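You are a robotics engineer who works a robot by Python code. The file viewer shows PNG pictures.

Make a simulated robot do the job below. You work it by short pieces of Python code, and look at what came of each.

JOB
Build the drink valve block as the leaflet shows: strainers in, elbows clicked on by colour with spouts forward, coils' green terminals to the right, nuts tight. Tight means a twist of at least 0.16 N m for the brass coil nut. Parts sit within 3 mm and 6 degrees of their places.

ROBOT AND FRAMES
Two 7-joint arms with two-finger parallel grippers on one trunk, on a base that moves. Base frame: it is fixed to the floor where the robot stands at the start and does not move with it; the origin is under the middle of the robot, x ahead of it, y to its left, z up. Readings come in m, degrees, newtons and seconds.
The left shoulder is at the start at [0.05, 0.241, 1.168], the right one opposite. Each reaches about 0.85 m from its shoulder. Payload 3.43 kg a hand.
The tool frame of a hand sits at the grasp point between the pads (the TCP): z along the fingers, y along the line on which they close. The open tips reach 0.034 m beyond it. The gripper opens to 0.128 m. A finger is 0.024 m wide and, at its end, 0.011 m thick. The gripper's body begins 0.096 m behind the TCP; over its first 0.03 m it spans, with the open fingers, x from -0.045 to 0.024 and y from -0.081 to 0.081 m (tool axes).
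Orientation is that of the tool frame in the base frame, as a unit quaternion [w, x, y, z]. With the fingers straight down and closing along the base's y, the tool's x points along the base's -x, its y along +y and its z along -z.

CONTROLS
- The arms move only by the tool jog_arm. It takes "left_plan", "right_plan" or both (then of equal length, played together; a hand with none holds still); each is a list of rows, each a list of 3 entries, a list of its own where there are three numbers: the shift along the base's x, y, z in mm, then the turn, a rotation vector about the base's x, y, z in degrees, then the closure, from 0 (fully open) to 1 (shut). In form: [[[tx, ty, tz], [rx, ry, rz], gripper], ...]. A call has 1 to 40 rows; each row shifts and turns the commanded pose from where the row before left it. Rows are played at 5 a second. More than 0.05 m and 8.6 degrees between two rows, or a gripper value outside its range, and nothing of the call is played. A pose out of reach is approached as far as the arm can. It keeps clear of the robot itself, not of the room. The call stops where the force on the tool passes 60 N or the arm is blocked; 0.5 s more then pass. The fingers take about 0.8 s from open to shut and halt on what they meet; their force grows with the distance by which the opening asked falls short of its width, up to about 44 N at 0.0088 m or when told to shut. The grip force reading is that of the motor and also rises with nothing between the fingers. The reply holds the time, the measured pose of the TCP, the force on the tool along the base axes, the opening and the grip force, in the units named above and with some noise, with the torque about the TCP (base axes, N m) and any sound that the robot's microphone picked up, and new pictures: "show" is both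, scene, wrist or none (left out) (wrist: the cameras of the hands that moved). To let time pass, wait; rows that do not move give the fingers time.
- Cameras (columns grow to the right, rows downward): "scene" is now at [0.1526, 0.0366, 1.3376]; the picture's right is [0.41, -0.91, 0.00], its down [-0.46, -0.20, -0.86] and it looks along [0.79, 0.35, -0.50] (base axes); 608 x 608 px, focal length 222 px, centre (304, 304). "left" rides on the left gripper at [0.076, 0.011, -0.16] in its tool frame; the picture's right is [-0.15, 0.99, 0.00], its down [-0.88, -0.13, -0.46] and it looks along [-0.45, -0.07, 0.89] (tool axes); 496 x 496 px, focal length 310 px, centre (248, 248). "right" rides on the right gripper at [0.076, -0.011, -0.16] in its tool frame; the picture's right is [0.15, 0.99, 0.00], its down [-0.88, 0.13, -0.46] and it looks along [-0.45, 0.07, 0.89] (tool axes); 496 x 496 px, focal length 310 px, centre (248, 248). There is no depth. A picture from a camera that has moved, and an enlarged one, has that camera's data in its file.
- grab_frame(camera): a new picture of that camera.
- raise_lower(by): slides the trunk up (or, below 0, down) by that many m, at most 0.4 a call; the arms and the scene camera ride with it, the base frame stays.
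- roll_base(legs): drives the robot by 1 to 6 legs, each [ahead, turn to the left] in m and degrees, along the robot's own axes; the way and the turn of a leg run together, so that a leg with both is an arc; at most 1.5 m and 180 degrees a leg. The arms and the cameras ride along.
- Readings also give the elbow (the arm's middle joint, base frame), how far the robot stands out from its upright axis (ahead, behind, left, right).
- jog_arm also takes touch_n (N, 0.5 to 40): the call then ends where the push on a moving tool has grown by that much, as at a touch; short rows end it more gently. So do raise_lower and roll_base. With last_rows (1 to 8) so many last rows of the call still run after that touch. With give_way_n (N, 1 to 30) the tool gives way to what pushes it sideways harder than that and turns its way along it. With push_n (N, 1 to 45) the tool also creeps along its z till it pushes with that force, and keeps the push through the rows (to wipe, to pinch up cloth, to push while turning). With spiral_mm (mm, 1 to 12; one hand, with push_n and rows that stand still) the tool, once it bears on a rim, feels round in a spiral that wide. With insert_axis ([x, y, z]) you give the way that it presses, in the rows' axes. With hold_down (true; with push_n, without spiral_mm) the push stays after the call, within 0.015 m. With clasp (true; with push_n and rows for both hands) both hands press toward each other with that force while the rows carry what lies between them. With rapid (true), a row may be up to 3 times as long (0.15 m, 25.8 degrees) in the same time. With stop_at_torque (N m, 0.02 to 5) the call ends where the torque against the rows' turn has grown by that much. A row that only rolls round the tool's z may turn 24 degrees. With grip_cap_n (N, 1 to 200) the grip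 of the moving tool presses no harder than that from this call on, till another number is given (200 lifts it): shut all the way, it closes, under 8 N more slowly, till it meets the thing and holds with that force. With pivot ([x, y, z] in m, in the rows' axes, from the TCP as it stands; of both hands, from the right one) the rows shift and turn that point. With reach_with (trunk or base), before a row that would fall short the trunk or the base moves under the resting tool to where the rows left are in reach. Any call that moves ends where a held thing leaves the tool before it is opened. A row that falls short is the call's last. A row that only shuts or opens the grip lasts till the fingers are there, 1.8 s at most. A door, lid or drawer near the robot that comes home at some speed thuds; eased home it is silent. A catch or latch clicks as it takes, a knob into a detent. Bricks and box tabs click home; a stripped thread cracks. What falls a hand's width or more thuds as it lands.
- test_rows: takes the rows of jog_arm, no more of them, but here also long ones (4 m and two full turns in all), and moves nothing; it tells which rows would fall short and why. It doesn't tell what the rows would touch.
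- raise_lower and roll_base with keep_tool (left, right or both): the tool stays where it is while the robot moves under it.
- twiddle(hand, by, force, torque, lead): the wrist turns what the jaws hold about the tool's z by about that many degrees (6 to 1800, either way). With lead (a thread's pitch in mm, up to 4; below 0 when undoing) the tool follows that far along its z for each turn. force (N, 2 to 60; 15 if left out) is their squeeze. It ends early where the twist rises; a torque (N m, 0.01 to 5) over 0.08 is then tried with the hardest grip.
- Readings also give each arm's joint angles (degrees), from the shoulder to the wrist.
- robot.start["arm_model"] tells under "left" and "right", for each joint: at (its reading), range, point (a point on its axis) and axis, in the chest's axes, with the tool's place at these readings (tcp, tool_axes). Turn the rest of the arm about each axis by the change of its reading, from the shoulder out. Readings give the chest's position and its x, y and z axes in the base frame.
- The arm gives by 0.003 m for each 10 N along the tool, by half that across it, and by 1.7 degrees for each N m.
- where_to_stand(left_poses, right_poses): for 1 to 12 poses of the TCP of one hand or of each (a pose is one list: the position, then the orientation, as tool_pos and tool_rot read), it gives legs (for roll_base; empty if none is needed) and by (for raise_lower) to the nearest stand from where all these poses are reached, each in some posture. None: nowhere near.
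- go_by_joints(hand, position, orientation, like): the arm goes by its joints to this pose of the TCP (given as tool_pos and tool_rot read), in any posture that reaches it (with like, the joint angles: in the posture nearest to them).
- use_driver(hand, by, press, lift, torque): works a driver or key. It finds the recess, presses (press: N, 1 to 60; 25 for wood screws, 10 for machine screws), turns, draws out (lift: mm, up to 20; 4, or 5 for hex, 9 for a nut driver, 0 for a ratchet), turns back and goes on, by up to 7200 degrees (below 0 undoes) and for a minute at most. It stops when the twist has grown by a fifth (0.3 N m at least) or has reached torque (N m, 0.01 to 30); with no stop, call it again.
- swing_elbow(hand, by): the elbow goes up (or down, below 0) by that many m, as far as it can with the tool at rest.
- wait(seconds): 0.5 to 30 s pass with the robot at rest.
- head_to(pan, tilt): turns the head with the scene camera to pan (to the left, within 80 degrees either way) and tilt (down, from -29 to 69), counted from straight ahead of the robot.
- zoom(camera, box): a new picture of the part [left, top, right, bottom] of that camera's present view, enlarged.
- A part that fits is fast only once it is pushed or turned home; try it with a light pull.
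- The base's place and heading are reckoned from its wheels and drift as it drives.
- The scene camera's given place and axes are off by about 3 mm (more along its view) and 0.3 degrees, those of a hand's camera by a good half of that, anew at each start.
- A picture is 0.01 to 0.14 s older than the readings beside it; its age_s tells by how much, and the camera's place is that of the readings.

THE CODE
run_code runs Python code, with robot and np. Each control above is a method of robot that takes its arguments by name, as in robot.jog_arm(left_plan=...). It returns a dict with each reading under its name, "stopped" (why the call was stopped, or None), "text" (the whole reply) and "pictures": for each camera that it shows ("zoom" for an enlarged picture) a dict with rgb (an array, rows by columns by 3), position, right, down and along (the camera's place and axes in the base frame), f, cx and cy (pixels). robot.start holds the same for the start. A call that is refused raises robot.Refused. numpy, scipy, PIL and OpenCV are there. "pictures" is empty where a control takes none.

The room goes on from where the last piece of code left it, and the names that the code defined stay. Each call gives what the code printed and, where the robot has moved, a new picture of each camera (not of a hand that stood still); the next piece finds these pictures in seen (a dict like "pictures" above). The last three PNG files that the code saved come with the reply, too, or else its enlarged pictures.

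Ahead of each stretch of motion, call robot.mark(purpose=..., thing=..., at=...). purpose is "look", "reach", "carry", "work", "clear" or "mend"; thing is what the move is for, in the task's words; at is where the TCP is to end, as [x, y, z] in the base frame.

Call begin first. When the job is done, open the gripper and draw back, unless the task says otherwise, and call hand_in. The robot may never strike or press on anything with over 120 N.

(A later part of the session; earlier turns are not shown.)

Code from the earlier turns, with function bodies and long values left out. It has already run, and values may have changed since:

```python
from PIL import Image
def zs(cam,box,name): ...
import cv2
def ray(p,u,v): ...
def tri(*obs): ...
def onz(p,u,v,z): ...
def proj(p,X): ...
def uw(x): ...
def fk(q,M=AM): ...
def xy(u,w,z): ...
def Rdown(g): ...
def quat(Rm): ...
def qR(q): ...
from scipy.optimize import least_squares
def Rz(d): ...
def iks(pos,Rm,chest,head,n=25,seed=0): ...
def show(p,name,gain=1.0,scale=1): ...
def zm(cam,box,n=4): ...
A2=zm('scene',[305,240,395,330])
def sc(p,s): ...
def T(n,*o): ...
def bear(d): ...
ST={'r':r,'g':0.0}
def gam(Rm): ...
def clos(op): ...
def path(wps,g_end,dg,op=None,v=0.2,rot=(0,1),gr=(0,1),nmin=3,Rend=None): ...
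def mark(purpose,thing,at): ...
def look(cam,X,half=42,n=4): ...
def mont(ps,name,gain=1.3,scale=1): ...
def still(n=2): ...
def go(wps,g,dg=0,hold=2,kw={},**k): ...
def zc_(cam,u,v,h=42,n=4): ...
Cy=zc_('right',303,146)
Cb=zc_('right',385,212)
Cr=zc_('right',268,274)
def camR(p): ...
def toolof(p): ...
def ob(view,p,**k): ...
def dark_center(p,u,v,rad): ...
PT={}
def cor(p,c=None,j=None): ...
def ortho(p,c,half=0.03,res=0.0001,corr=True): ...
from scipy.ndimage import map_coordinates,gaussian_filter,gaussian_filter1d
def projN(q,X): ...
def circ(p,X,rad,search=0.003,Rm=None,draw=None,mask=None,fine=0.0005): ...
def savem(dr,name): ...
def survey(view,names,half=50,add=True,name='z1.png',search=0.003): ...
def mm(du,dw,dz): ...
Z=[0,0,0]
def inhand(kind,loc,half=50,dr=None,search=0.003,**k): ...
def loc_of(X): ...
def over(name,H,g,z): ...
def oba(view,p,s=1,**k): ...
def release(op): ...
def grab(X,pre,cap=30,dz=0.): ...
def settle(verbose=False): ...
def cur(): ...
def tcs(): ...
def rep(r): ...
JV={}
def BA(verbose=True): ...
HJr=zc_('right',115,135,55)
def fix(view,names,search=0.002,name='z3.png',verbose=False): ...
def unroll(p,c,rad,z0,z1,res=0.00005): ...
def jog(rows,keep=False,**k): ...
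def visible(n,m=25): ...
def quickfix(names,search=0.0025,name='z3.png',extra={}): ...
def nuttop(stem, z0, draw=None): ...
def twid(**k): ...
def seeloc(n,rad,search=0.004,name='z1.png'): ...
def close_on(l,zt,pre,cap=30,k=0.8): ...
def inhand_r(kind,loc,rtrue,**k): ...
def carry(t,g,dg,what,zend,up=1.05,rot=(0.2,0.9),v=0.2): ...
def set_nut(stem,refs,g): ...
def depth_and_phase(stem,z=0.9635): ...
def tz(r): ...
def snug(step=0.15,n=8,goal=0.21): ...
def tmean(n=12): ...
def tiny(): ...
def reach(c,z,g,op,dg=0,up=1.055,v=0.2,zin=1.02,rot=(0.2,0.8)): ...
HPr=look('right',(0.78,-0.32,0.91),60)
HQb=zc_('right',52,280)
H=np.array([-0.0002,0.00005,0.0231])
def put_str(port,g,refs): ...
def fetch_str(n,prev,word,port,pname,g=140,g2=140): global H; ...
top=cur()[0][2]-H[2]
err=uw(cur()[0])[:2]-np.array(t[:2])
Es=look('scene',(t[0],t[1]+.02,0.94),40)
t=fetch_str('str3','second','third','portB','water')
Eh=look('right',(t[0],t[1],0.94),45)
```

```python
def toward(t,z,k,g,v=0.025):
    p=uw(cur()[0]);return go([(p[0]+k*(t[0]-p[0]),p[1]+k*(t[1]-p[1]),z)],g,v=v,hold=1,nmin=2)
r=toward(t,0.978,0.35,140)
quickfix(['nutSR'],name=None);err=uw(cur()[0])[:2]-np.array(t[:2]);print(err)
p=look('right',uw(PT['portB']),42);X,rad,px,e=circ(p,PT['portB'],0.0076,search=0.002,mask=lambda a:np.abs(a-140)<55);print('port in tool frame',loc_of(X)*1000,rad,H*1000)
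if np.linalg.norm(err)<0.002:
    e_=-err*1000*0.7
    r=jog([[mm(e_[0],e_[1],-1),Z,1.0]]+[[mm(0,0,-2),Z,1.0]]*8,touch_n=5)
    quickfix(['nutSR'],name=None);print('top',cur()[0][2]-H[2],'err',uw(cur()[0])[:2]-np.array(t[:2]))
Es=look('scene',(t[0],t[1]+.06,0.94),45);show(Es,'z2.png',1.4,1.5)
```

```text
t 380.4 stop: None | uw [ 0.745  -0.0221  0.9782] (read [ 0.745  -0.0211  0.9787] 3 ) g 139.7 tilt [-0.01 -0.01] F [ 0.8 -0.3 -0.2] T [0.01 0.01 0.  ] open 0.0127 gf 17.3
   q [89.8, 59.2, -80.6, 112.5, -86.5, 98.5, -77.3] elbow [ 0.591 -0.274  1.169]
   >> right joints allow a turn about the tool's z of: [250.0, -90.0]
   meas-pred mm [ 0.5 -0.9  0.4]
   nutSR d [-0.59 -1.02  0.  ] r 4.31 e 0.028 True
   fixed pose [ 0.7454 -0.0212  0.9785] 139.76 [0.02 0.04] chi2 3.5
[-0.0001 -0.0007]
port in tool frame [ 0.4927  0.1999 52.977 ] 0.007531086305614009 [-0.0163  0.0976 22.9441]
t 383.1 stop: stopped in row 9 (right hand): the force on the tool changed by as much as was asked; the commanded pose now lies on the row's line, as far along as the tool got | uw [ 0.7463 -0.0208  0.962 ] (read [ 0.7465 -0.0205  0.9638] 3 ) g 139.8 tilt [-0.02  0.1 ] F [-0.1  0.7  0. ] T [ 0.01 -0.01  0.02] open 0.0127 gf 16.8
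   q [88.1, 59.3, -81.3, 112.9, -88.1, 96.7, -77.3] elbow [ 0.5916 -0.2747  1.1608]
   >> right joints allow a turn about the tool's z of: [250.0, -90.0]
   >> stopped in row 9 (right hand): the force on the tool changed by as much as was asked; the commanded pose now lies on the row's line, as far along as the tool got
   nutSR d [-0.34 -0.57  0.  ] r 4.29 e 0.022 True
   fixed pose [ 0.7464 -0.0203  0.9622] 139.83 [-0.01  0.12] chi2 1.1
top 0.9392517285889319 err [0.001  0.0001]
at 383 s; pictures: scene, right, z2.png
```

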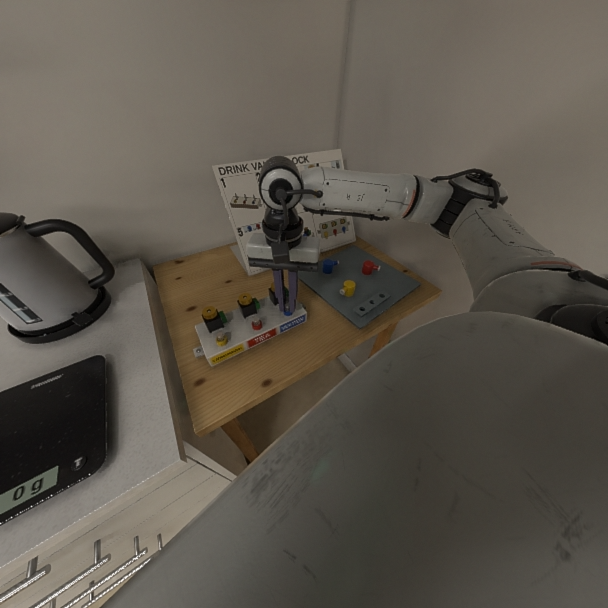

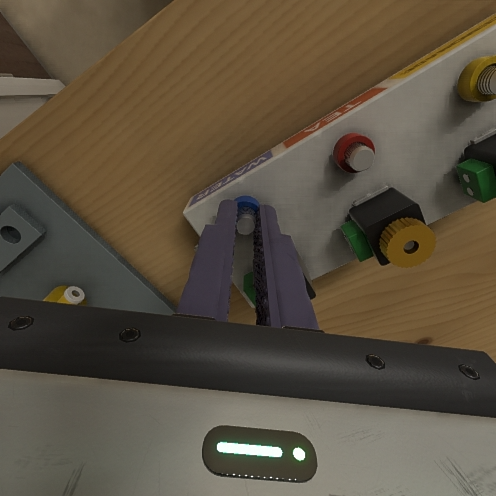

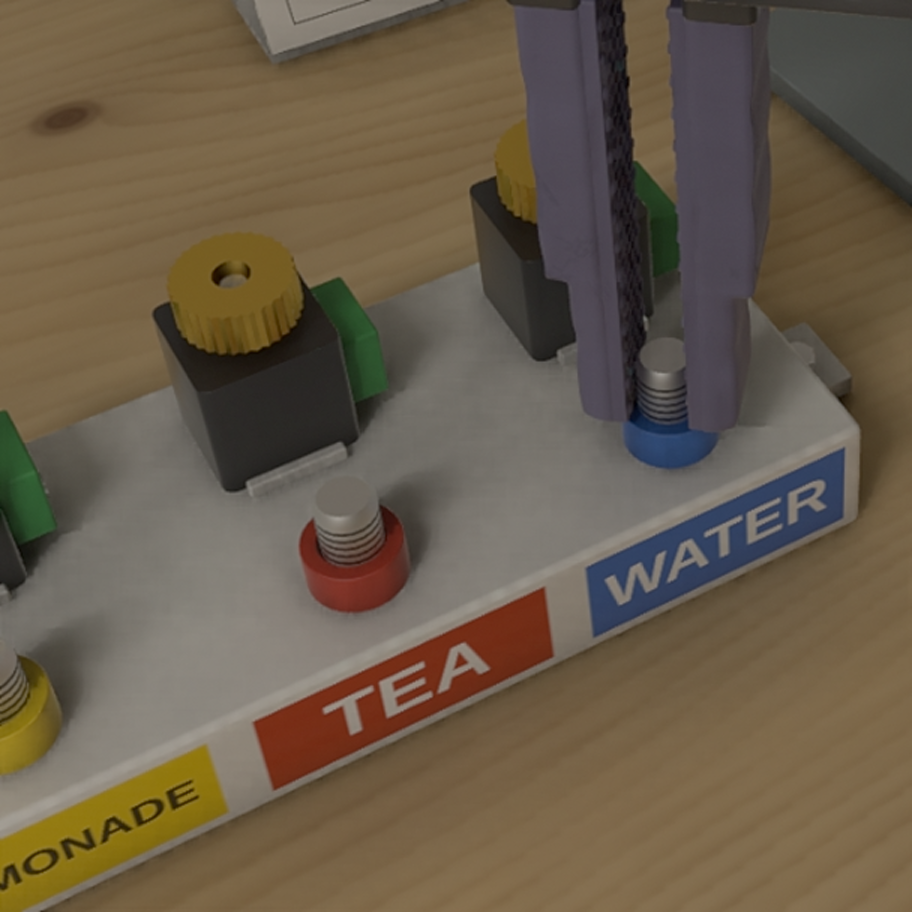

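```python
from scipy.spatial import ConvexHull
def cmask(p,col):
    a=gaussian_filter(p['rgb'].astype(float),(0.7,0.7,0));R_,G_,B_=a[...,0],a[...,1],a[...,2];s=a.sum(-1)+15
    if col=='B': m=(B_-R_)/s>0.16
    elif col=='R': m=(R_-G_)/s>0.2
    else: m=(G_-B_)/s>0.235
    m=cv2.morphologyEx(m.astype(np.uint8),cv2.MORPH_CLOSE,np.ones((3,3),np.uint8))
    return m
def contour(p,col,near=None):
    cs,_=cv2.findContours(cmask(p,col),cv2.RETR_EXTERNAL,cv2.CHAIN_APPROX_NONE);c=max(cs,key=cv2.contourArea)[:,0]+0.5
    return c[::max(1,len(c)//200)]
aa=np.linspace(0,2*np.pi,48,endpoint=False);ca,sa=np.cos(aa),np.sin(aa);one=np.ones(48)
def eparts(g):  # mm, origin at the top centre, x along the spout, z up
    Rb,Hh,zs,rs,Ls,fr=g
    body=np.vstack([np.c_[Rb*ca,Rb*sa,-Hh*one]]+[np.c_[(Rb-fr+fr*np.cos(b))*ca,(Rb-fr+fr*np.cos(b))*sa,(-fr+fr*np.sin(b))*one] for b in np.linspace(0,np.pi/2,4)])
    return [body,np.vstack([np.c_[x*one,rs*ca,-zs+rs*sa] for x in (8,Ls)])]
def sdist(q,pts,Xc,Rm,g):
    out=[]
    for P_ in eparts(g):
        h=ConvexHull(projN(q,Xc+P_@Rm.T/1000));out.append((pts@h.equations[:,:2].T+h.equations[:,2]).max(1))
    return (np.min(out,0)+0.5)/q['f']*((Xc-q['position'])@q['along'])*1000
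def edraw(q,pts,Xc,Rm,g):
    im=np.ascontiguousarray(np.clip(255*(q['rgb']/255.)**(1/1.4),0,255).astype(np.uint8))
    for P_ in eparts(g):
        uv=projN(q,Xc+P_@Rm.T/1000);cv2.polylines(im,[np.round((uv[ConvexHull(uv).vertices]-.5)*16).astype(np.int32)],True,(0,255,255),1,cv2.LINE_AA,4)
    for a in pts: im[int(a[1]),int(a[0])]=(255,255,255)
    return im
EV=[('Y',cor(A2,j=JV['SA'])),('R',cor(A2,j=JV['SA'])),('B',cor(A2,j=JV['SA'])),('Y',cor(Cy,j=JV['HC'])),('B',cor(Cb,j=JV['HC'])),('R',cor(Cr,j=JV['HC'])),('R',cor(HJr,j=JV['HJ'])),('R',cor(HPr)),('B',cor(HQb))]
EV=[(c,q,contour(q,c)) for c,q in EV]
x0=np.r_[15.5,34,10,6.5,30,3,921, 737,-207,92, 783,-320,-145, 845,-218,-112];cols='YRB'
def epose(x,c): i=7+3*cols.index(c);return xy(x[i],x[i+1],x[6])/1000,Rz(x[i+2]+35)
f=lambda x:np.concatenate([sdist(q,pts,*epose(x,c),x[:6]) for c,q,pts in EV])
s=least_squares(f,x0,loss='soft_l1',f_scale=1.0);s=least_squares(f,s.x,loss='cauchy',f_scale=0.3);EX=s.x;print(EX.round(2),np.median(np.abs(s.fun)))
dr=[edraw(q,pts,*epose(EX,c),EX[:6]) for c,q,pts in EV];savem(dr[:3],'z1.png');savem(dr[3:7],'z2.png')
p=look('right',uw(PT['portR']),42);print('port outer',circ(p,PT['portR'],0.0115,search=0.001)[1])
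```

```text
[  15.43   33.11    9.07    6.26   29.87    0.83  921.31  741.04 -209.56  103.57  780.91 -321.04 -146.64  851.02 -221.19 -102.15] 0.16875487050813906
port outer 0.011320789317660491
at 383 s; pictures: z1.png, z2.png
```

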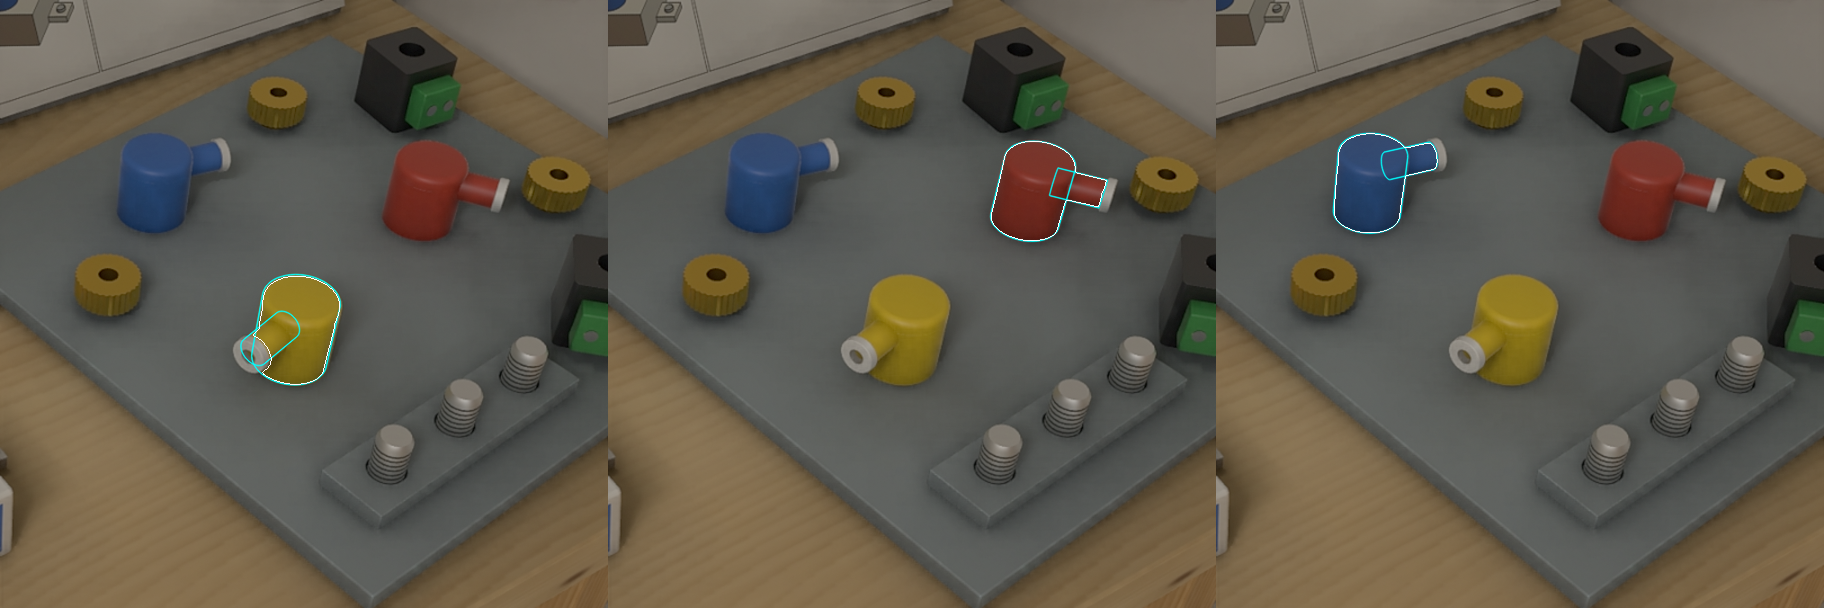

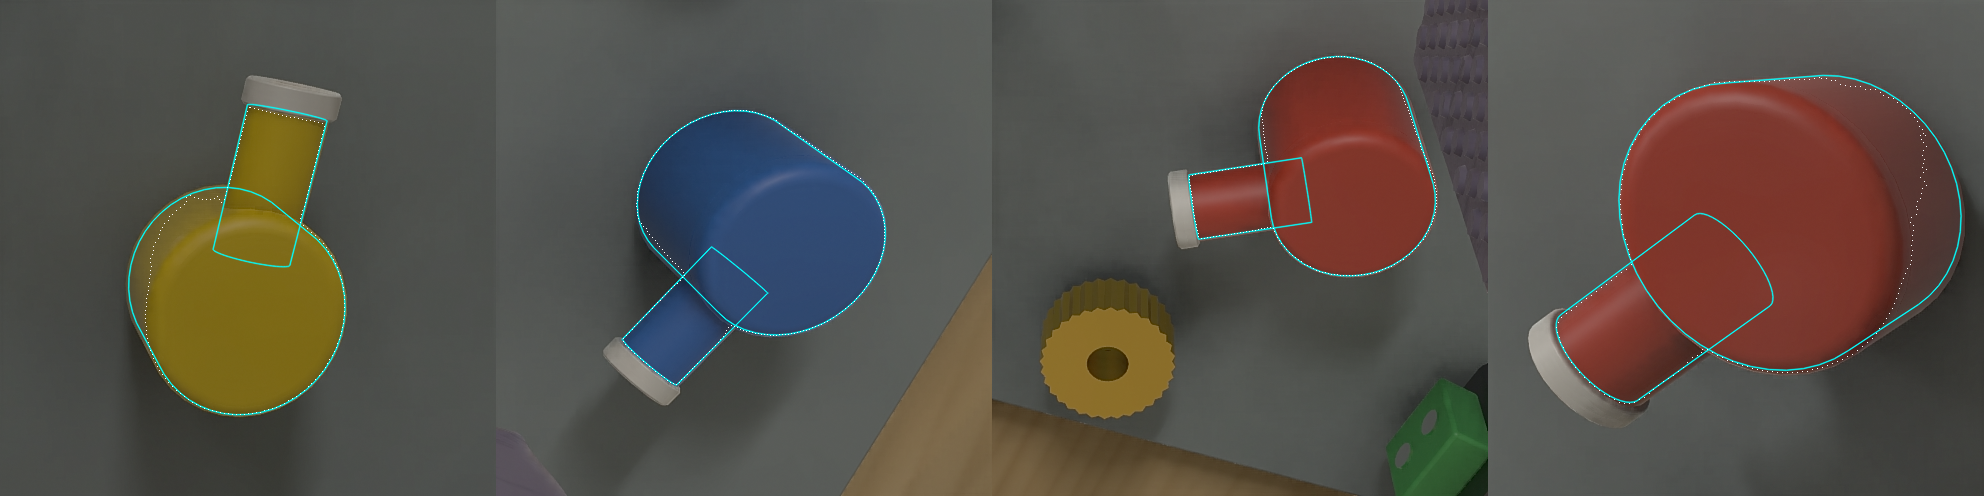

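```python
EG=np.array([15.6,33.5,9.1,6.3,29.9,1.5])
def efit(col,l0,yaw0,name='z1.png',zsd=0.7):
    g=robot.grab_frame(camera='right')['pictures']['right'];p0,Rm=toolof(g)
    p=look('right',uw(p0+Rm@(np.array(l0)+[-0.005,0,0])),58);q=cor(p);pts=contour(q,col)
    F=np.diag([1,-1,-1.])
    pose=lambda x:(p0+Rm@x[:3]/1000,Rm@F@Rz(x[3]))
    x0=np.r_[np.array(l0)*1000,yaw0]
    f=lambda y:sdist(q,pts,*pose(np.r_[y[:2],x0[2],y[2]]),EG)-y[3]
    s=least_squares(f,np.r_[x0[[0,1,3]],0],loss='soft_l1',f_scale=0.5);s=least_squares(f,s.x,loss='cauchy',f_scale=0.15)
    x=np.r_[s.x[:2],x0[2],s.x[2]];print('elbow local',x.round(2),'swell',round(s.x[3],2),'med',round(np.median(np.abs(s.fun)),3),'world',uw(pose(x)[0]),'spout',round(bear(pose(x)[1][:,0]),1))
    Image.fromarray(edraw(q,pts,*pose(x),EG)).resize((744,744)).save(name);return x
p0=uw(cur()[0])
mark('clear','third strainer',(p0[0],p0[1],1.02))
jog(release(0.027))
c=uw(epose(EX,'B')[0])
mark('reach','blue elbow',(c[0],c[1],0.930))
r=reach(c,0.932,77.8,0.050,dg=-62,zin=1.03,up=1.04,v=0.18)
x=efit('B',[0,0,cur()[0][2]-0.9213],180)
```

```text
t 383.6 stop: None | uw [ 0.7463 -0.0209  0.9619] (read [ 0.7465 -0.0205  0.9638] 3 ) g 139.8 tilt [-0.02  0.09] F [ 1.  -0.1 -0.2] T [-0.02  0.01 -0.01] open 0.0268 gf 0.1
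   q [88.1, 59.3, -81.3, 112.9, -88.1, 96.7, -77.3] elbow [ 0.5916 -0.2747  1.1608]
   >> right_mean force: [-0.43, -0.11, 0.49]
   >> right joints allow a turn about the tool's z of: [250.0, -90.0]
   meas-pred mm [-0.  -0.4  0.7]
every row is in reach
t 386.9 stop: None | uw [ 0.85   -0.22    0.9326] (read [ 0.8505 -0.2207  0.9343] 3 ) g 78.0 tilt [-0.09 -0.21] F [ 0.4 -1.   0.2] T [-0.04  0.01  0.01] open 0.0507 gf 0.1
   q [85.9, 66.4, -83.1, 76.9, -92.4, 92.8, -58.7] elbow [ 0.5599 -0.3012  1.1537]
   >> right_mean force: [-0.09, 0.09, -0.1]
   >> right joints allow a turn about the tool's z of: [230.0, -110.0]
   meas-pred mm [-0.8  0.8  1.4]
elbow local [ -0.71   1.26  11.57 179.89] swell 0.01 med 0.083 world [ 0.851 -0.221  0.921] spout -102.1
at 387 s; pictures: scene, right, z1.png
```

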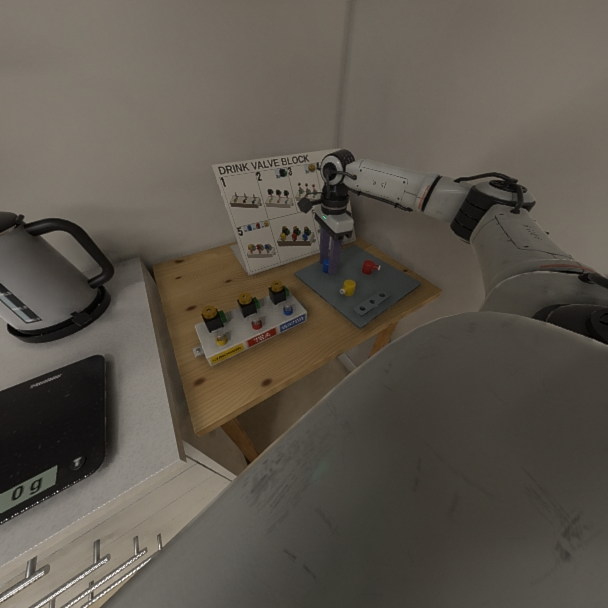

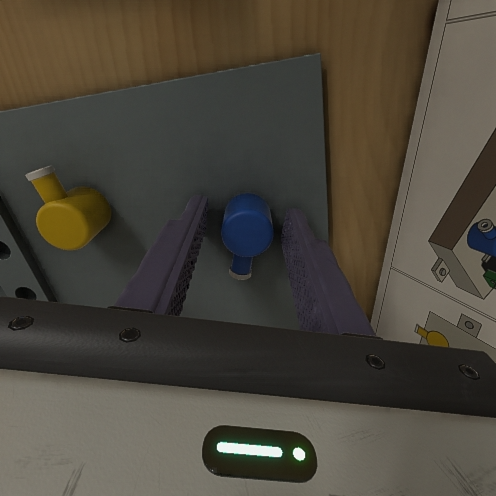

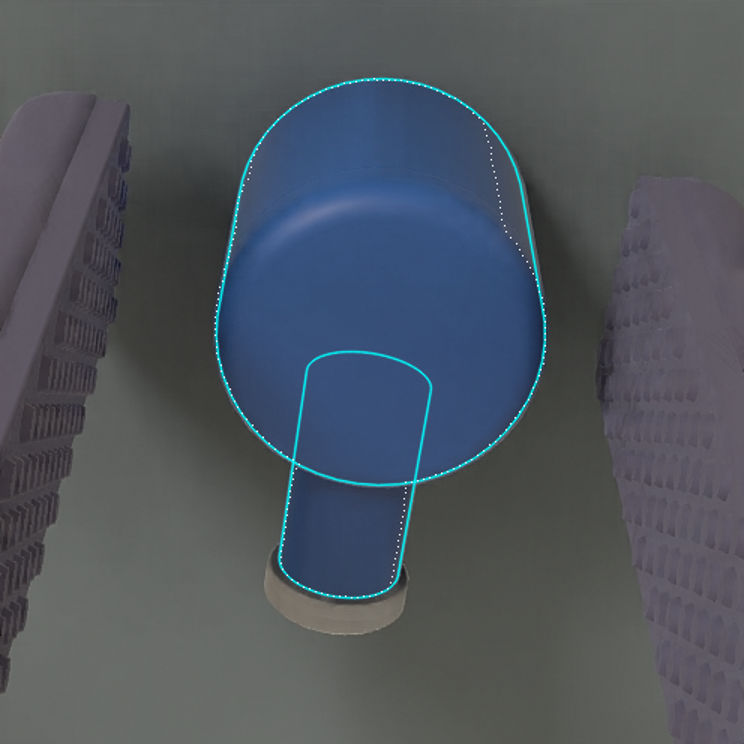

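```python
def take_elbow(col,x,what):
    global H,GE
    r=close_on(x[:3]/1000,0.009,0.040,cap=200)
    x=efit(col,[0,0,cur()[0][2]-0.9213],180);H=x[:3]/1000
    assert 0.027<r['right_opening']<0.033
    GE=179.1-x[3]
    t=over('port'+col,H,GE,0.981+H[2])
    r=carry(t,GE,0,what,0.947+H[2],up=1.045)
    x=efit(col,H,180);H=x[:3]/1000;GE=179.1-x[3]
    return over('port'+col,H,GE,0.981+H[2])
t=take_elbow('B',x,'blue elbow onto the water port')
quickfix(['nutSB','nutSR','nutSY']);print('target',t,GE)
Es=look('scene',(t[0],t[1]+.02,0.95),40);show(Es,'z2.png',1.4,1.5)
```

```text
t 388.3 stop: None | uw [ 0.8513 -0.2208  0.929 ] (read [ 0.8517 -0.2217  0.9297] 3 ) g 77.9 tilt [-0.17 -0.09] F [ 0.4  0.4 -0.3] T [-0.   -0.02  0.05] open 0.031 gf 44.1
   q [85.5, 66.2, -83.2, 76.3, -92.5, 92.4, -59.1] elbow [ 0.5661 -0.3002  1.1517]
   >> right_mean force: [-0.13, 0.1, 0.03]
   >> right joints allow a turn about the tool's z of: [230.0, -110.0]
   meas-pred mm [ 0.1  0.2 -0.9]
elbow local [  0.37   0.05   8.44 179.63] swell -0.01 med 0.119 world [ 0.8514 -0.2205  0.9206] spout -102.5
every row is in reach
t 391.8 stop: None | uw [ 0.7449 -0.0204  0.9891] (read [ 0.7448 -0.0202  0.9888] 3 ) g -0.5 tilt [-0.39 -0.03] F [-0.1 -0.9  0.6] T [-0.02  0.03  0.  ] open 0.031 gf 43.8
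   q [92.2, 58.9, -81.5, 112.0, -84.7, 99.3, 63.0] elbow [ 0.5909 -0.2746  1.1759]
   >> right_mean force: [-0.65, -0.12, -0.44]
   >> right joints allow a turn about the tool's z of: [110.0, -230.0]
   meas-pred mm [-0.3  0.  -0.5]
elbow local [ -0.23   0.3    8.44 178.65] swell -0.31 med 0.209 world [ 0.7446 -0.0207  0.9807] spout 178.2
   nutSB d [-0.17  0.3   0.  ] r 4.31 e 0.002 True
   nutSR d [0.01 0.47 0.  ] r 4.28 e 0.022 True
   fixed pose [ 0.745  -0.0207  0.9888] -0.43 [-0.39 -0.05] chi2 2.3
target (np.float64(0.7457256630157834), np.float64(-0.02006736322980541), np.float64(0.9894418423011081)) 0.452588437359708
at 392 s; pictures: scene, right, z1.png, z3.png, z2.png
```

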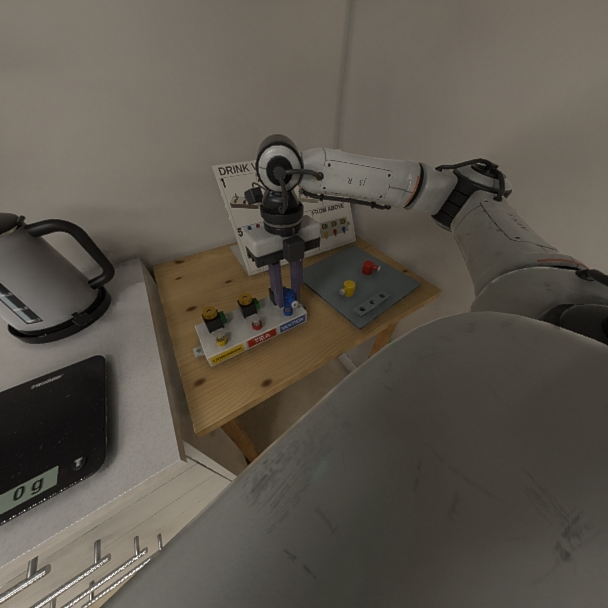

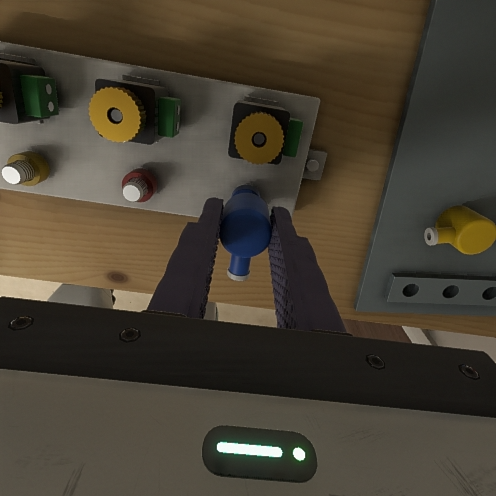

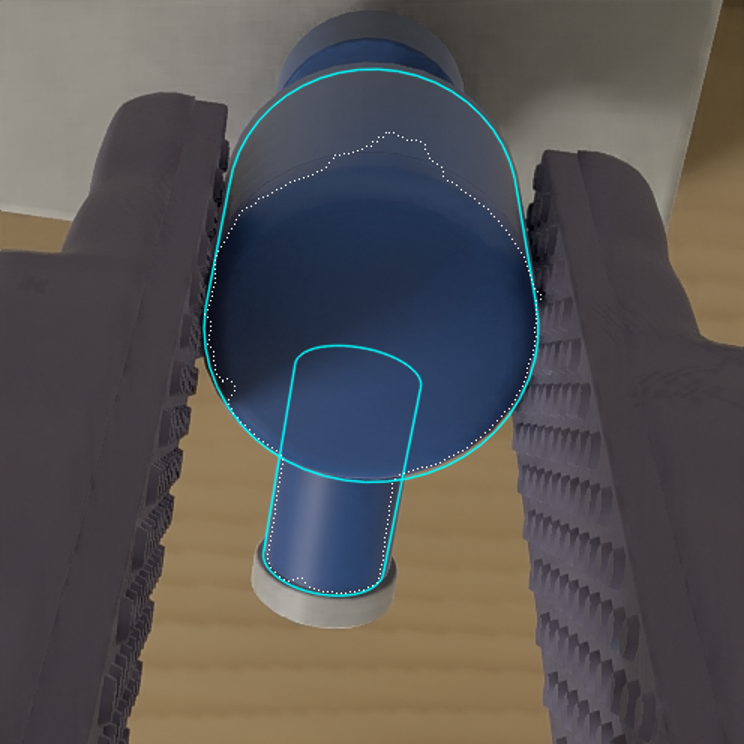

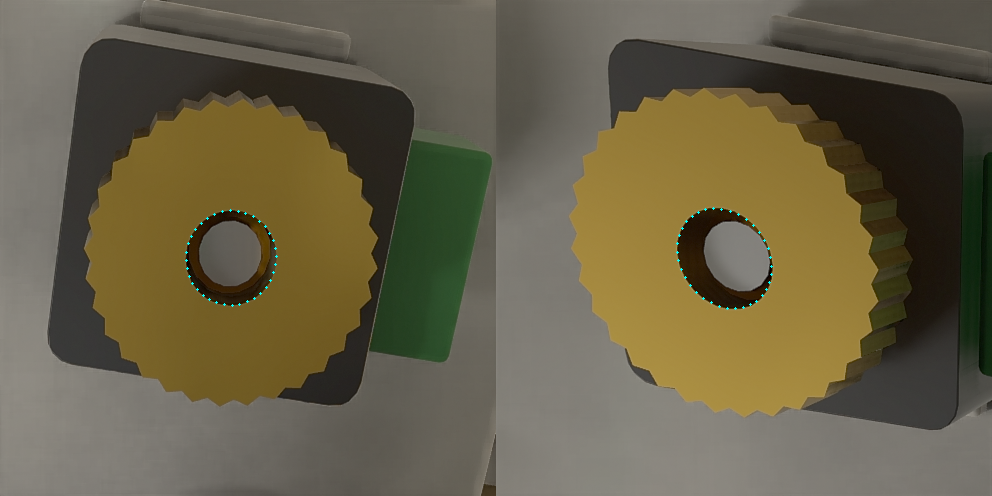

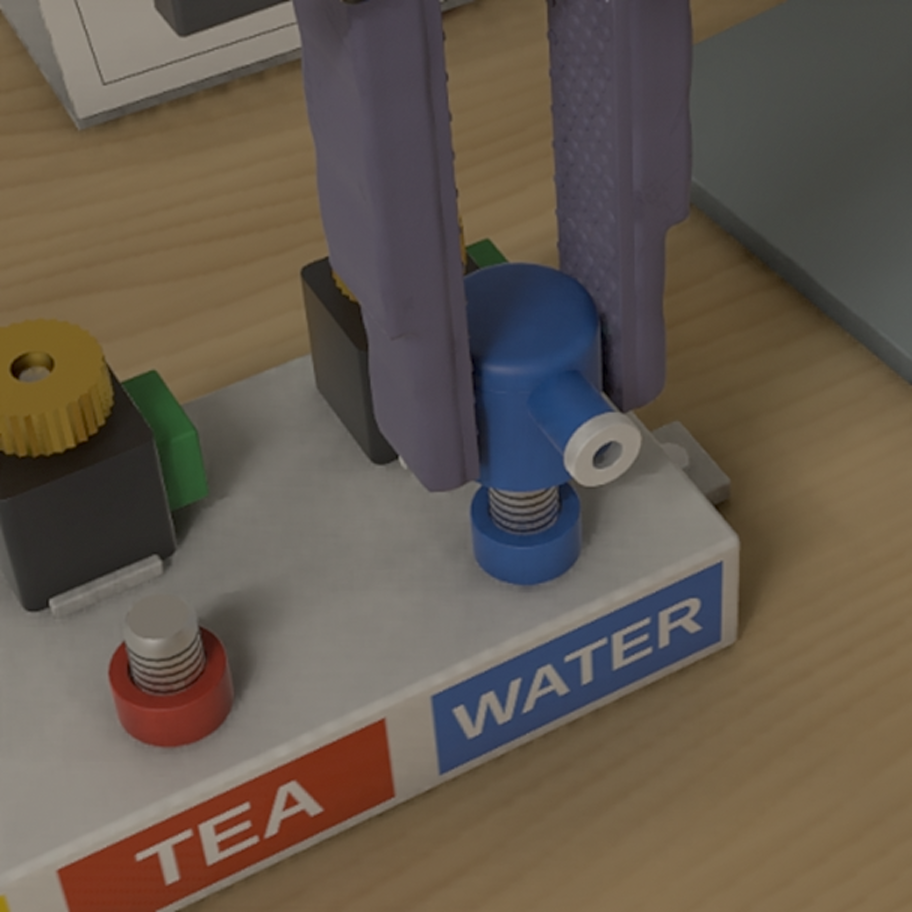

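```python
H=np.array([0.0003,0.00005,0.00844]);GE=-0.5
def ease_on(col,refs):
    t=over('port'+col,H,GE,0.9617+H[2])
    r=toward(t,t[2],0.5,GE,v=0.04)
    quickfix(refs,name=None);err=uw(cur()[0]+cur()[1]@(H+[0,0,0.0335]))[:2]-uw(PT['port'+col])[:2];print('err at skirt',err)
    if np.linalg.norm(err)>0.002: return r
    e_=-err*1000*0.7
    r=jog([[mm(e_[0],e_[1],-1),Z,1.0]]+[[mm(0,0,-2),Z,1.0]]*8,touch_n=7)
    quickfix(refs,name=None);print('skirt z',cur()[0][2]-H[2]-0.0335)
    Es=look('scene',(t[0],t[1],0.94),40);show(Es,'z2.png',1.4,1.5)
    return r
r=ease_on('B',['nutSB','nutSR'])
```

```text
t 393.1 stop: None | uw [ 0.7446 -0.0195  0.9703] (read [ 0.7456 -0.0223  0.9717] 3 ) g -1.0 tilt [0.17 0.17] F [-0.1  0.2  0.4] T [ 0.04  0.01 -0.02] open 0.031 gf 43.9
   q [90.1, 59.6, -82.4, 113.2, -87.1, 96.8, 63.6] elbow [ 0.5909 -0.2786  1.1677]
   >> right joints allow a turn about the tool's z of: [110.0, -230.0]
   meas-pred mm [-0.  -0.3  0.9]
   nutSB d [-0.64  1.52  0.  ] r 4.3 e 0.0 True
   nutSR d [-0.45  1.58  0.  ] r 4.28 e 0.024 True
   fixed pose [ 0.7451 -0.021   0.9702] -0.9 [0.2 0.1] chi2 10.6
err at skirt [ 0.0001 -0.0006]
t 395.2 stop: None | uw [ 0.7449 -0.0203  0.956 ] (read [ 0.7452 -0.0208  0.9556] 3 ) g -0.8 tilt [0.03 0.03] F [-0.3 -0.6  5.6] T [0.   0.23 0.01] open 0.031 gf 43.8
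   q [88.3, 59.6, -83.1, 113.2, -88.7, 95.2, 63.5] elbow [ 0.5888 -0.2777  1.1603]
   >> right joints allow a turn about the tool's z of: [100.0, -230.0]
   >> heard: snap
   meas-pred mm [-0.   0.1  2.6]
   nutSB d [-0.28  0.22  0.  ] r 4.31 e 0.001 True
   nutSR d [-0.34  0.32  0.  ] r 4.29 e 0.015 True
   fixed pose [ 0.7452 -0.0205  0.9558] -0.78 [0.04 0.01] chi2 0.7
skirt z 0.9138411672451339
at 395 s; pictures: scene, right, z2.png
```

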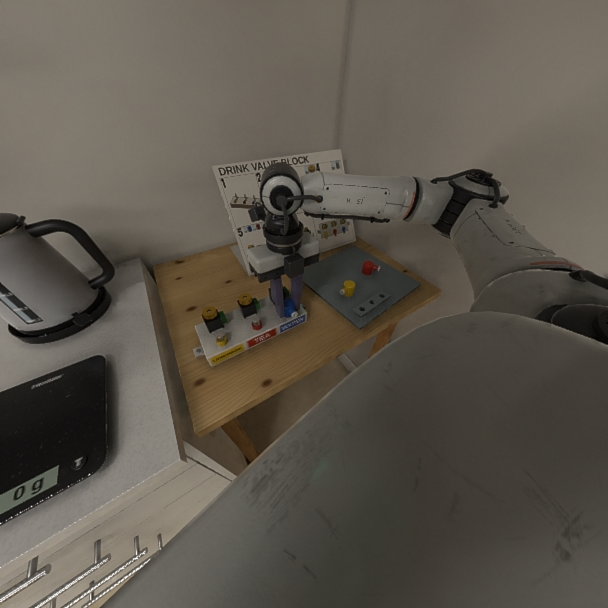

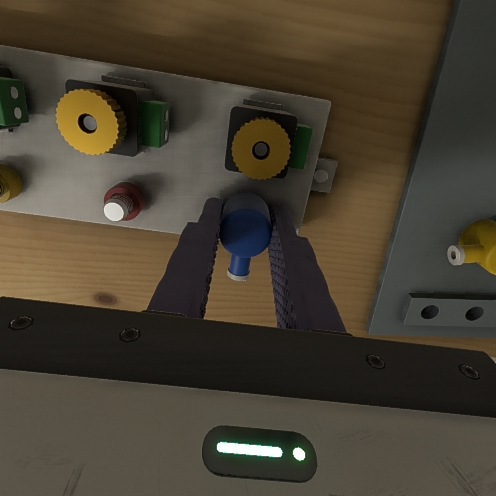

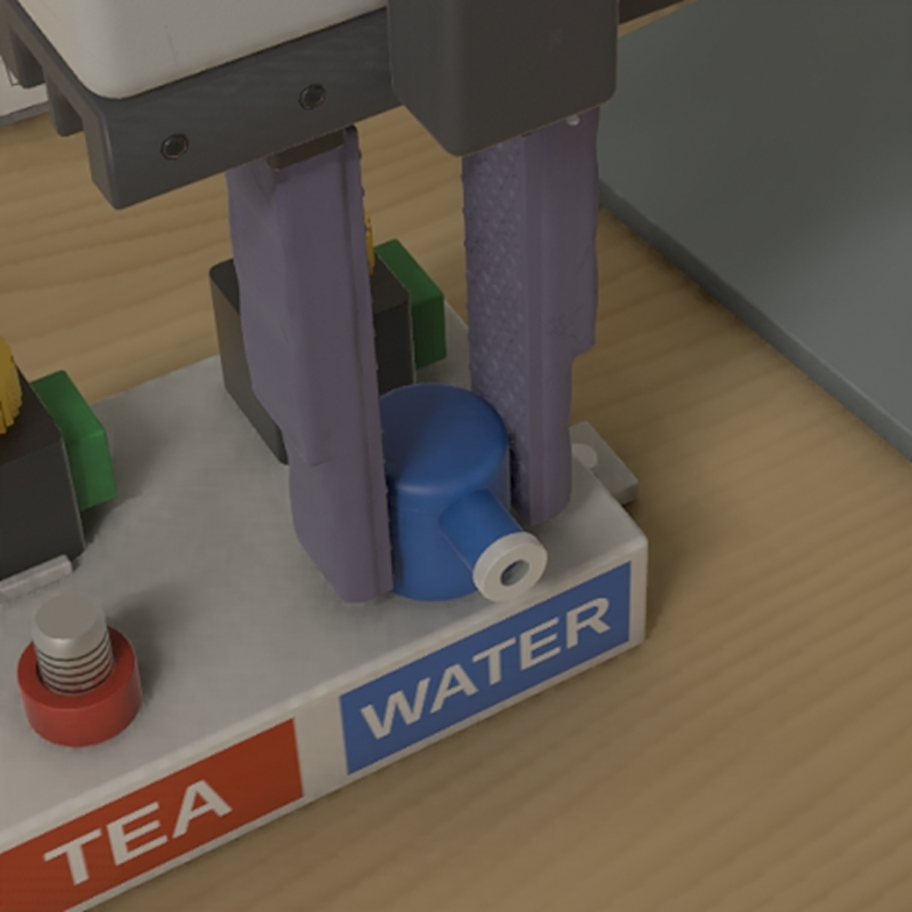

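```python
def press_pull(what,refs,press=12):
    p0=uw(cur()[0]);mark('work',what,p0)
    f0=ST['r']['right_wrist_force'][2];d=max(0.5,(press-f0)*0.3)
    r=jog([[mm(0,0,-d/2),Z,1.0]]*2+still(2),keep=True);f1=r['right_mean force'][2]
    quickfix(refs,name=None);z1_=cur()[0][2]
    if f1<7: print('not bearing yet');return r
    d=(f1+4.5)*0.31
    r=jog([[mm(0,0,d/3),Z,1.0]]*3+still(2),keep=True);f2=r['right_mean force'][2]
    quickfix(refs,name=None);print('press',f1,'pull',f2,'rise mm',round((cur()[0][2]-z1_)*1000,2),'skirt',cur()[0][2]-H[2]-0.0335)
    Es=look('scene',(p0[0],p0[1],0.94),40);show(Es,'z2.png',1.4,1.5)
    return r
r=press_pull('blue elbow',['nutSB','nutSR'])
```

```text
t 396.1 stop: None | uw [ 0.7449 -0.0202  0.9559] (read [ 0.7452 -0.0207  0.9556] 3 ) g -0.8 tilt [-0.02 -0.  ] F [-3.3 -2.1  9.2] T [-0.07  0.2   0.  ] open 0.031 gf 44.0
   q [88.3, 59.5, -83.1, 113.1, -88.7, 95.2, 63.4] elbow [ 0.5909 -0.2787  1.1638]
   >> right_mean force: [-1.8, -2.96, 9.49]
   >> right joints allow a turn about the tool's z of: [100.0, -230.0]
   meas-pred mm [-0.1  0.1  1.9]
   nutSB d [-0.34  0.26  0.  ] r 4.31 e 0.002 True
   nutSR d [-0.4   0.35  0.  ] r 4.29 e 0.02 True
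   fixed pose [ 0.7453 -0.0205  0.9558] -0.77 [-0.01 -0.02] chi2 0.9
t 397.2 stop: None | uw [ 0.745  -0.0202  0.9559] (read [ 0.7452 -0.0207  0.9556] 3 ) g -0.7 tilt [-0.08  0.01] F [-3.  -1.1  0. ] T [-0.02  0.09  0.01] open 0.031 gf 44.3
   q [88.3, 59.5, -83.1, 113.2, -88.6, 95.3, 63.5] elbow [ 0.5923 -0.276   1.1628]
   >> right_mean force: [-1.9, -2.37, 0.75]
   >> right joints allow a turn about the tool's z of: [110.0, -230.0]
   meas-pred mm [-0.2  0.  -4.4]
   nutSB d [-0.32  0.26  0.  ] r 4.31 e 0.001 True
   nutSR d [-0.38  0.34  0.  ] r 4.29 e 0.016 True
   fixed pose [ 0.7453 -0.0205  0.9558] -0.77 [-0.06 -0.01] chi2 0.8
press 9.49 pull 0.75 rise mm 0.0 skirt 0.9138369460669911
at 397 s; pictures: scene, z2.png
```

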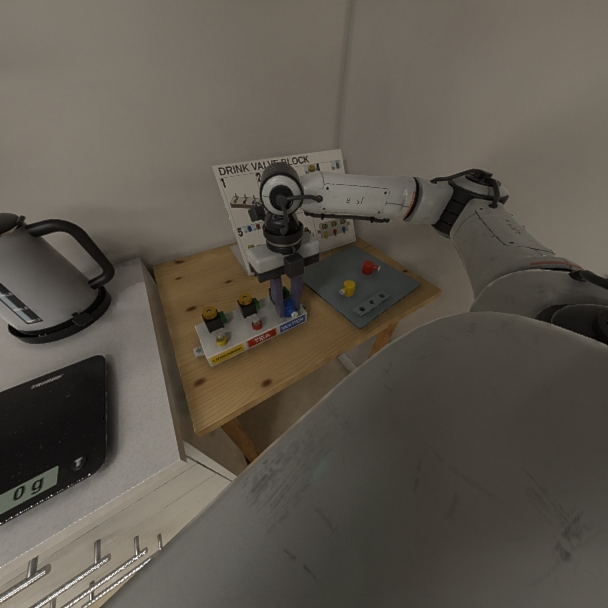

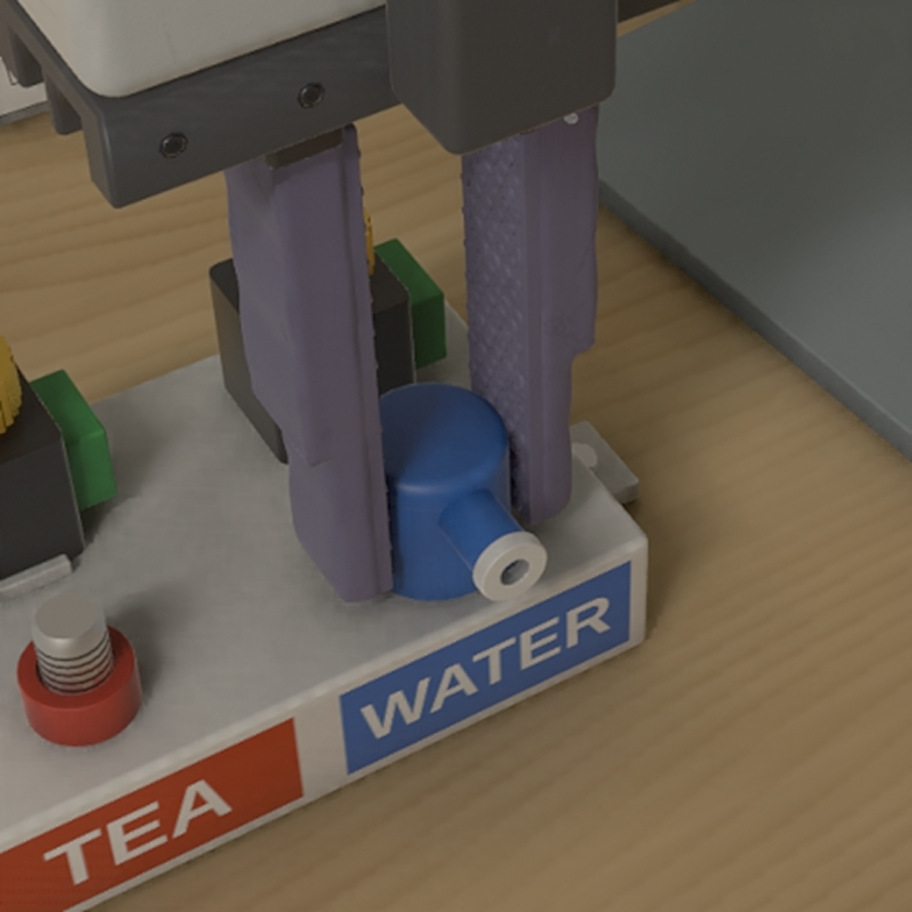

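```python
r=jog([[mm(0,0,1.15),Z,1.0]]*2+still(2),keep=True)
quickfix(['nutSB','nutSR'],name=None);print('skirt',cur()[0][2]-H[2]-0.0335);tiny()
```

```text
t 398.1 stop: None | uw [ 0.745  -0.0203  0.9559] (read [ 0.7452 -0.0207  0.9556] 3 ) g -0.7 tilt [-0.11  0.02] F [-2.1  0.5 -4.1] T [ 0.03  0.05 -0.02] open 0.031 gf 43.7
   q [88.3, 59.5, -83.1, 113.2, -88.6, 95.3, 63.5] elbow [ 0.5923 -0.276   1.1628]
   >> right_mean force: [-2.36, -1.64, -3.9]
   >> right joints allow a turn about the tool's z of: [100.0, -230.0]
   meas-pred mm [-0.2  0.  -2.3]
   nutSB d [-0.34  0.25  0.  ] r 4.31 e 0.003 True
   nutSR d [-0.4   0.35  0.  ] r 4.29 e 0.02 True
   fixed pose [ 0.7453 -0.0205  0.9558] -0.77 [-0.09  0.  ] chi2 0.9
skirt 0.9138334510122619
at 398 s; pictures: scene
```

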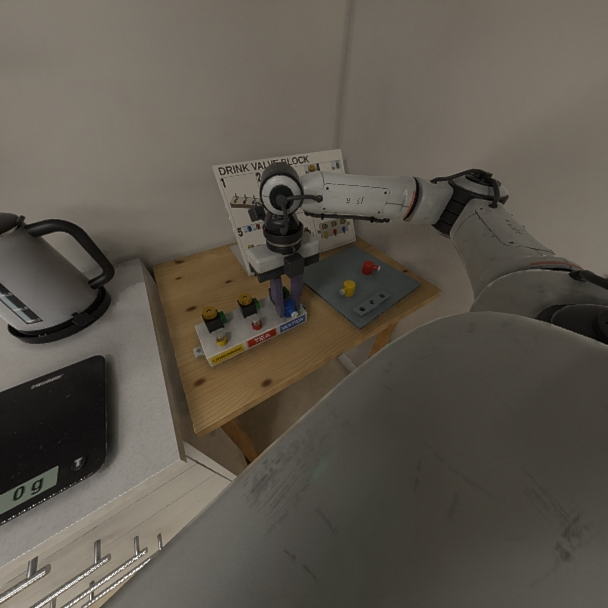

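```python
p0=uw(cur()[0])
mark('clear','blue elbow',(p0[0],p0[1],1.02))
ST['pose']=(cur()[0]+np.array([0,0,0.002]),cur()[1])
jog(release(0.048))
c=uw(epose(EX,'R')[0])
mark('reach','red elbow',(c[0],c[1],0.930))
r=reach(c,0.932,33.4,0.048,dg=34,zin=1.03,up=1.045,v=0.18)
x=efit('R',[0,0,cur()[0][2]-0.9213],180)
```

```text
t 399.3 stop: None | uw [ 0.7451 -0.0203  0.956 ] (read [ 0.7453 -0.0207  0.9557] 3 ) g -0.8 tilt [-0.07  0.04] F [ 0.1 -0.3  0. ] T [-0.02 -0.01  0.  ] open 0.0477 gf 0.1
   q [88.3, 59.6, -83.0, 113.2, -88.6, 95.3, 63.5] elbow [ 0.5883 -0.2767  1.1632]
   >> right_mean force: [0.28, -0.45, -0.18]
   >> right joints allow a turn about the tool's z of: [100.0, -230.0]
   meas-pred mm [-0.1 -0.  -1.9]
every row is in reach
t 402.8 stop: None | uw [ 0.7816 -0.3217  0.9323] (read [ 0.7802 -0.3215  0.9331] 3 ) g 33.3 tilt [0.38 0.13] F [-0.6 -0.  -0.6] T [ 0.01 -0.02  0.02] open 0.0477 gf 0.0
   q [80.1, 83.5, -78.3, 82.4, -91.2, 91.3, -25.7] elbow [ 0.4799 -0.3435  1.1628]
   >> right_mean force: [0.32, 0.03, -0.63]
   >> right joints allow a turn about the tool's z of: [190.0, -140.0]
   meas-pred mm [-0.  -0.6  0.7]
elbow local [  0.81  -0.28  11.12 179.48] swell -0.18 med 0.126 world [ 0.7822 -0.321   0.9212] spout -147.2
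at 403 s; pictures: scene, right, z1.png
```

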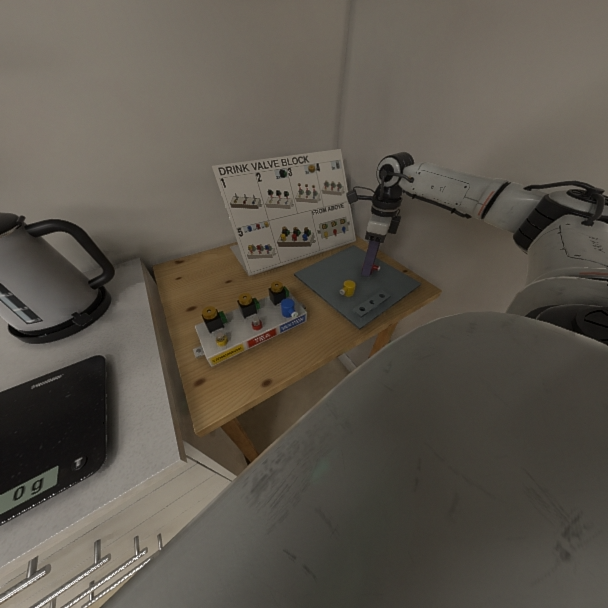

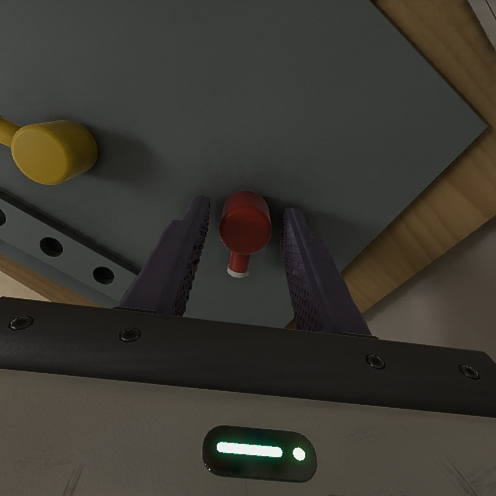

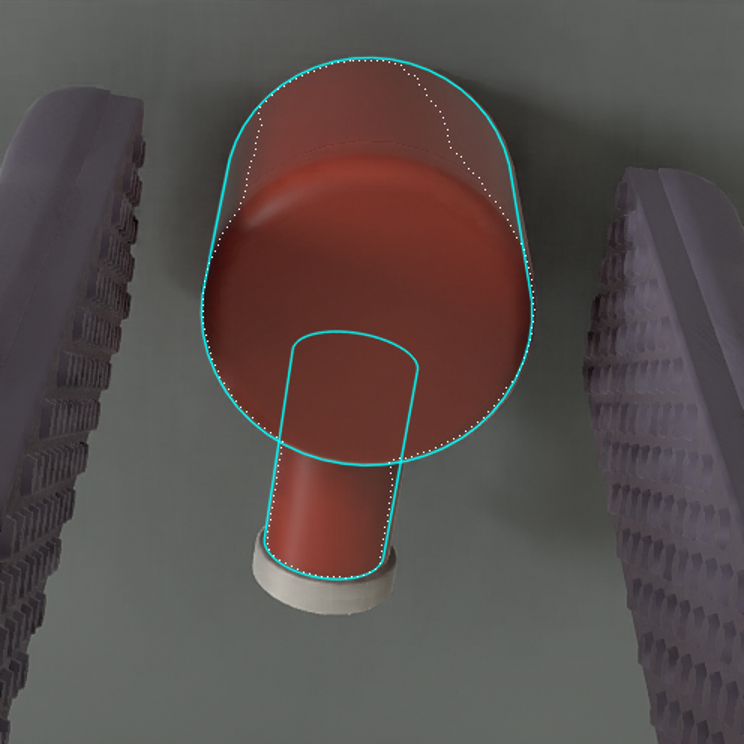

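```python
def take_elbow(col,x,what):
    global H,GE
    r=close_on(x[:3]/1000,0.009,0.040,cap=200,k=0.6)
    x=efit(col,[0,0,cur()[0][2]-0.9213],180,name='z3.png');H=x[:3]/1000;H[1]=0.00005
    assert 0.027<r['right_opening']<0.033
    GE=179.1-x[3]
    t=over('port'+col,H,GE,0.981+H[2])
    r=carry(t,GE,0,what,0.947+H[2],up=1.045)
    efit(col,H,180)
    return t
t=take_elbow('R',x,'red elbow onto the tea port')
quickfix(['nutSB','nutSR','nutSY'],name=None);print('target',t,GE)
Es=look('scene',(t[0],t[1]-.02,0.95),40);show(Es,'z2.png',1.4,1.5)
```

```text
t 404.1 stop: None | uw [ 0.7821 -0.3206  0.9303] (read [ 0.7819 -0.3214  0.9314] 3 ) g 33.4 tilt [0.41 0.26] F [-0.8  1.   0.4] T [ 0.01 -0.01 -0.04] open 0.0306 gf 43.5
   q [79.9, 83.4, -78.3, 82.4, -91.2, 91.1, -25.6] elbow [ 0.4801 -0.3429  1.1619]
   >> right_mean force: [-0.17, -0.07, -0.03]
   >> right joints allow a turn about the tool's z of: [190.0, -140.0]
   meas-pred mm [ 0.8 -0.   0.5]
elbow local [ -0.59   0.04   9.32 179.05] swell -0.19 med 0.189 world [ 0.7817 -0.321   0.9209] spout -147.5
every row is in reach
t 407.6 stop: None | uw [0.7469 0.0613 0.9908] (read [0.746  0.061  0.9914] 3 ) g 0.2 tilt [0.02 0.09] F [ 0.  -0.3 -0.1] T [-0.    0.01  0.  ] open 0.0306 gf 43.8
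   q [92.1, 45.0, -81.3, 108.4, -85.3, 99.1, 72.6] elbow [ 0.6412 -0.2156  1.1784]
   >> right_mean force: [0.28, -0.02, -0.02]
   >> right joints allow a turn about the tool's z of: [100.0, -240.0]
   meas-pred mm [-0.9  1.4  0.8]
elbow local [ -2.76  -0.28   9.32 184.28] swell -1.54 med 0.922 world [0.7441 0.0616 0.9814] spout -175.5
   nutSB d [0.43 0.28 0.  ] r 4.29 e 0.002 True
   nutSR d [0.53 0.3  0.  ] r 4.29 e 0.009 True
   nutSY d [0.59 0.33 0.  ] r 4.27 e 0.023 True
   fixed pose [0.7464 0.0609 0.9907] 0.29 [-0.01  0.08] chi2 1.8
target (np.float64(0.7473520359745045), np.float64(0.0597445809148163), np.float64(0.9903198427617709)) 0.04975369781209338
at 408 s; pictures: scene, right, z3.png, z1.png, z2.png
```

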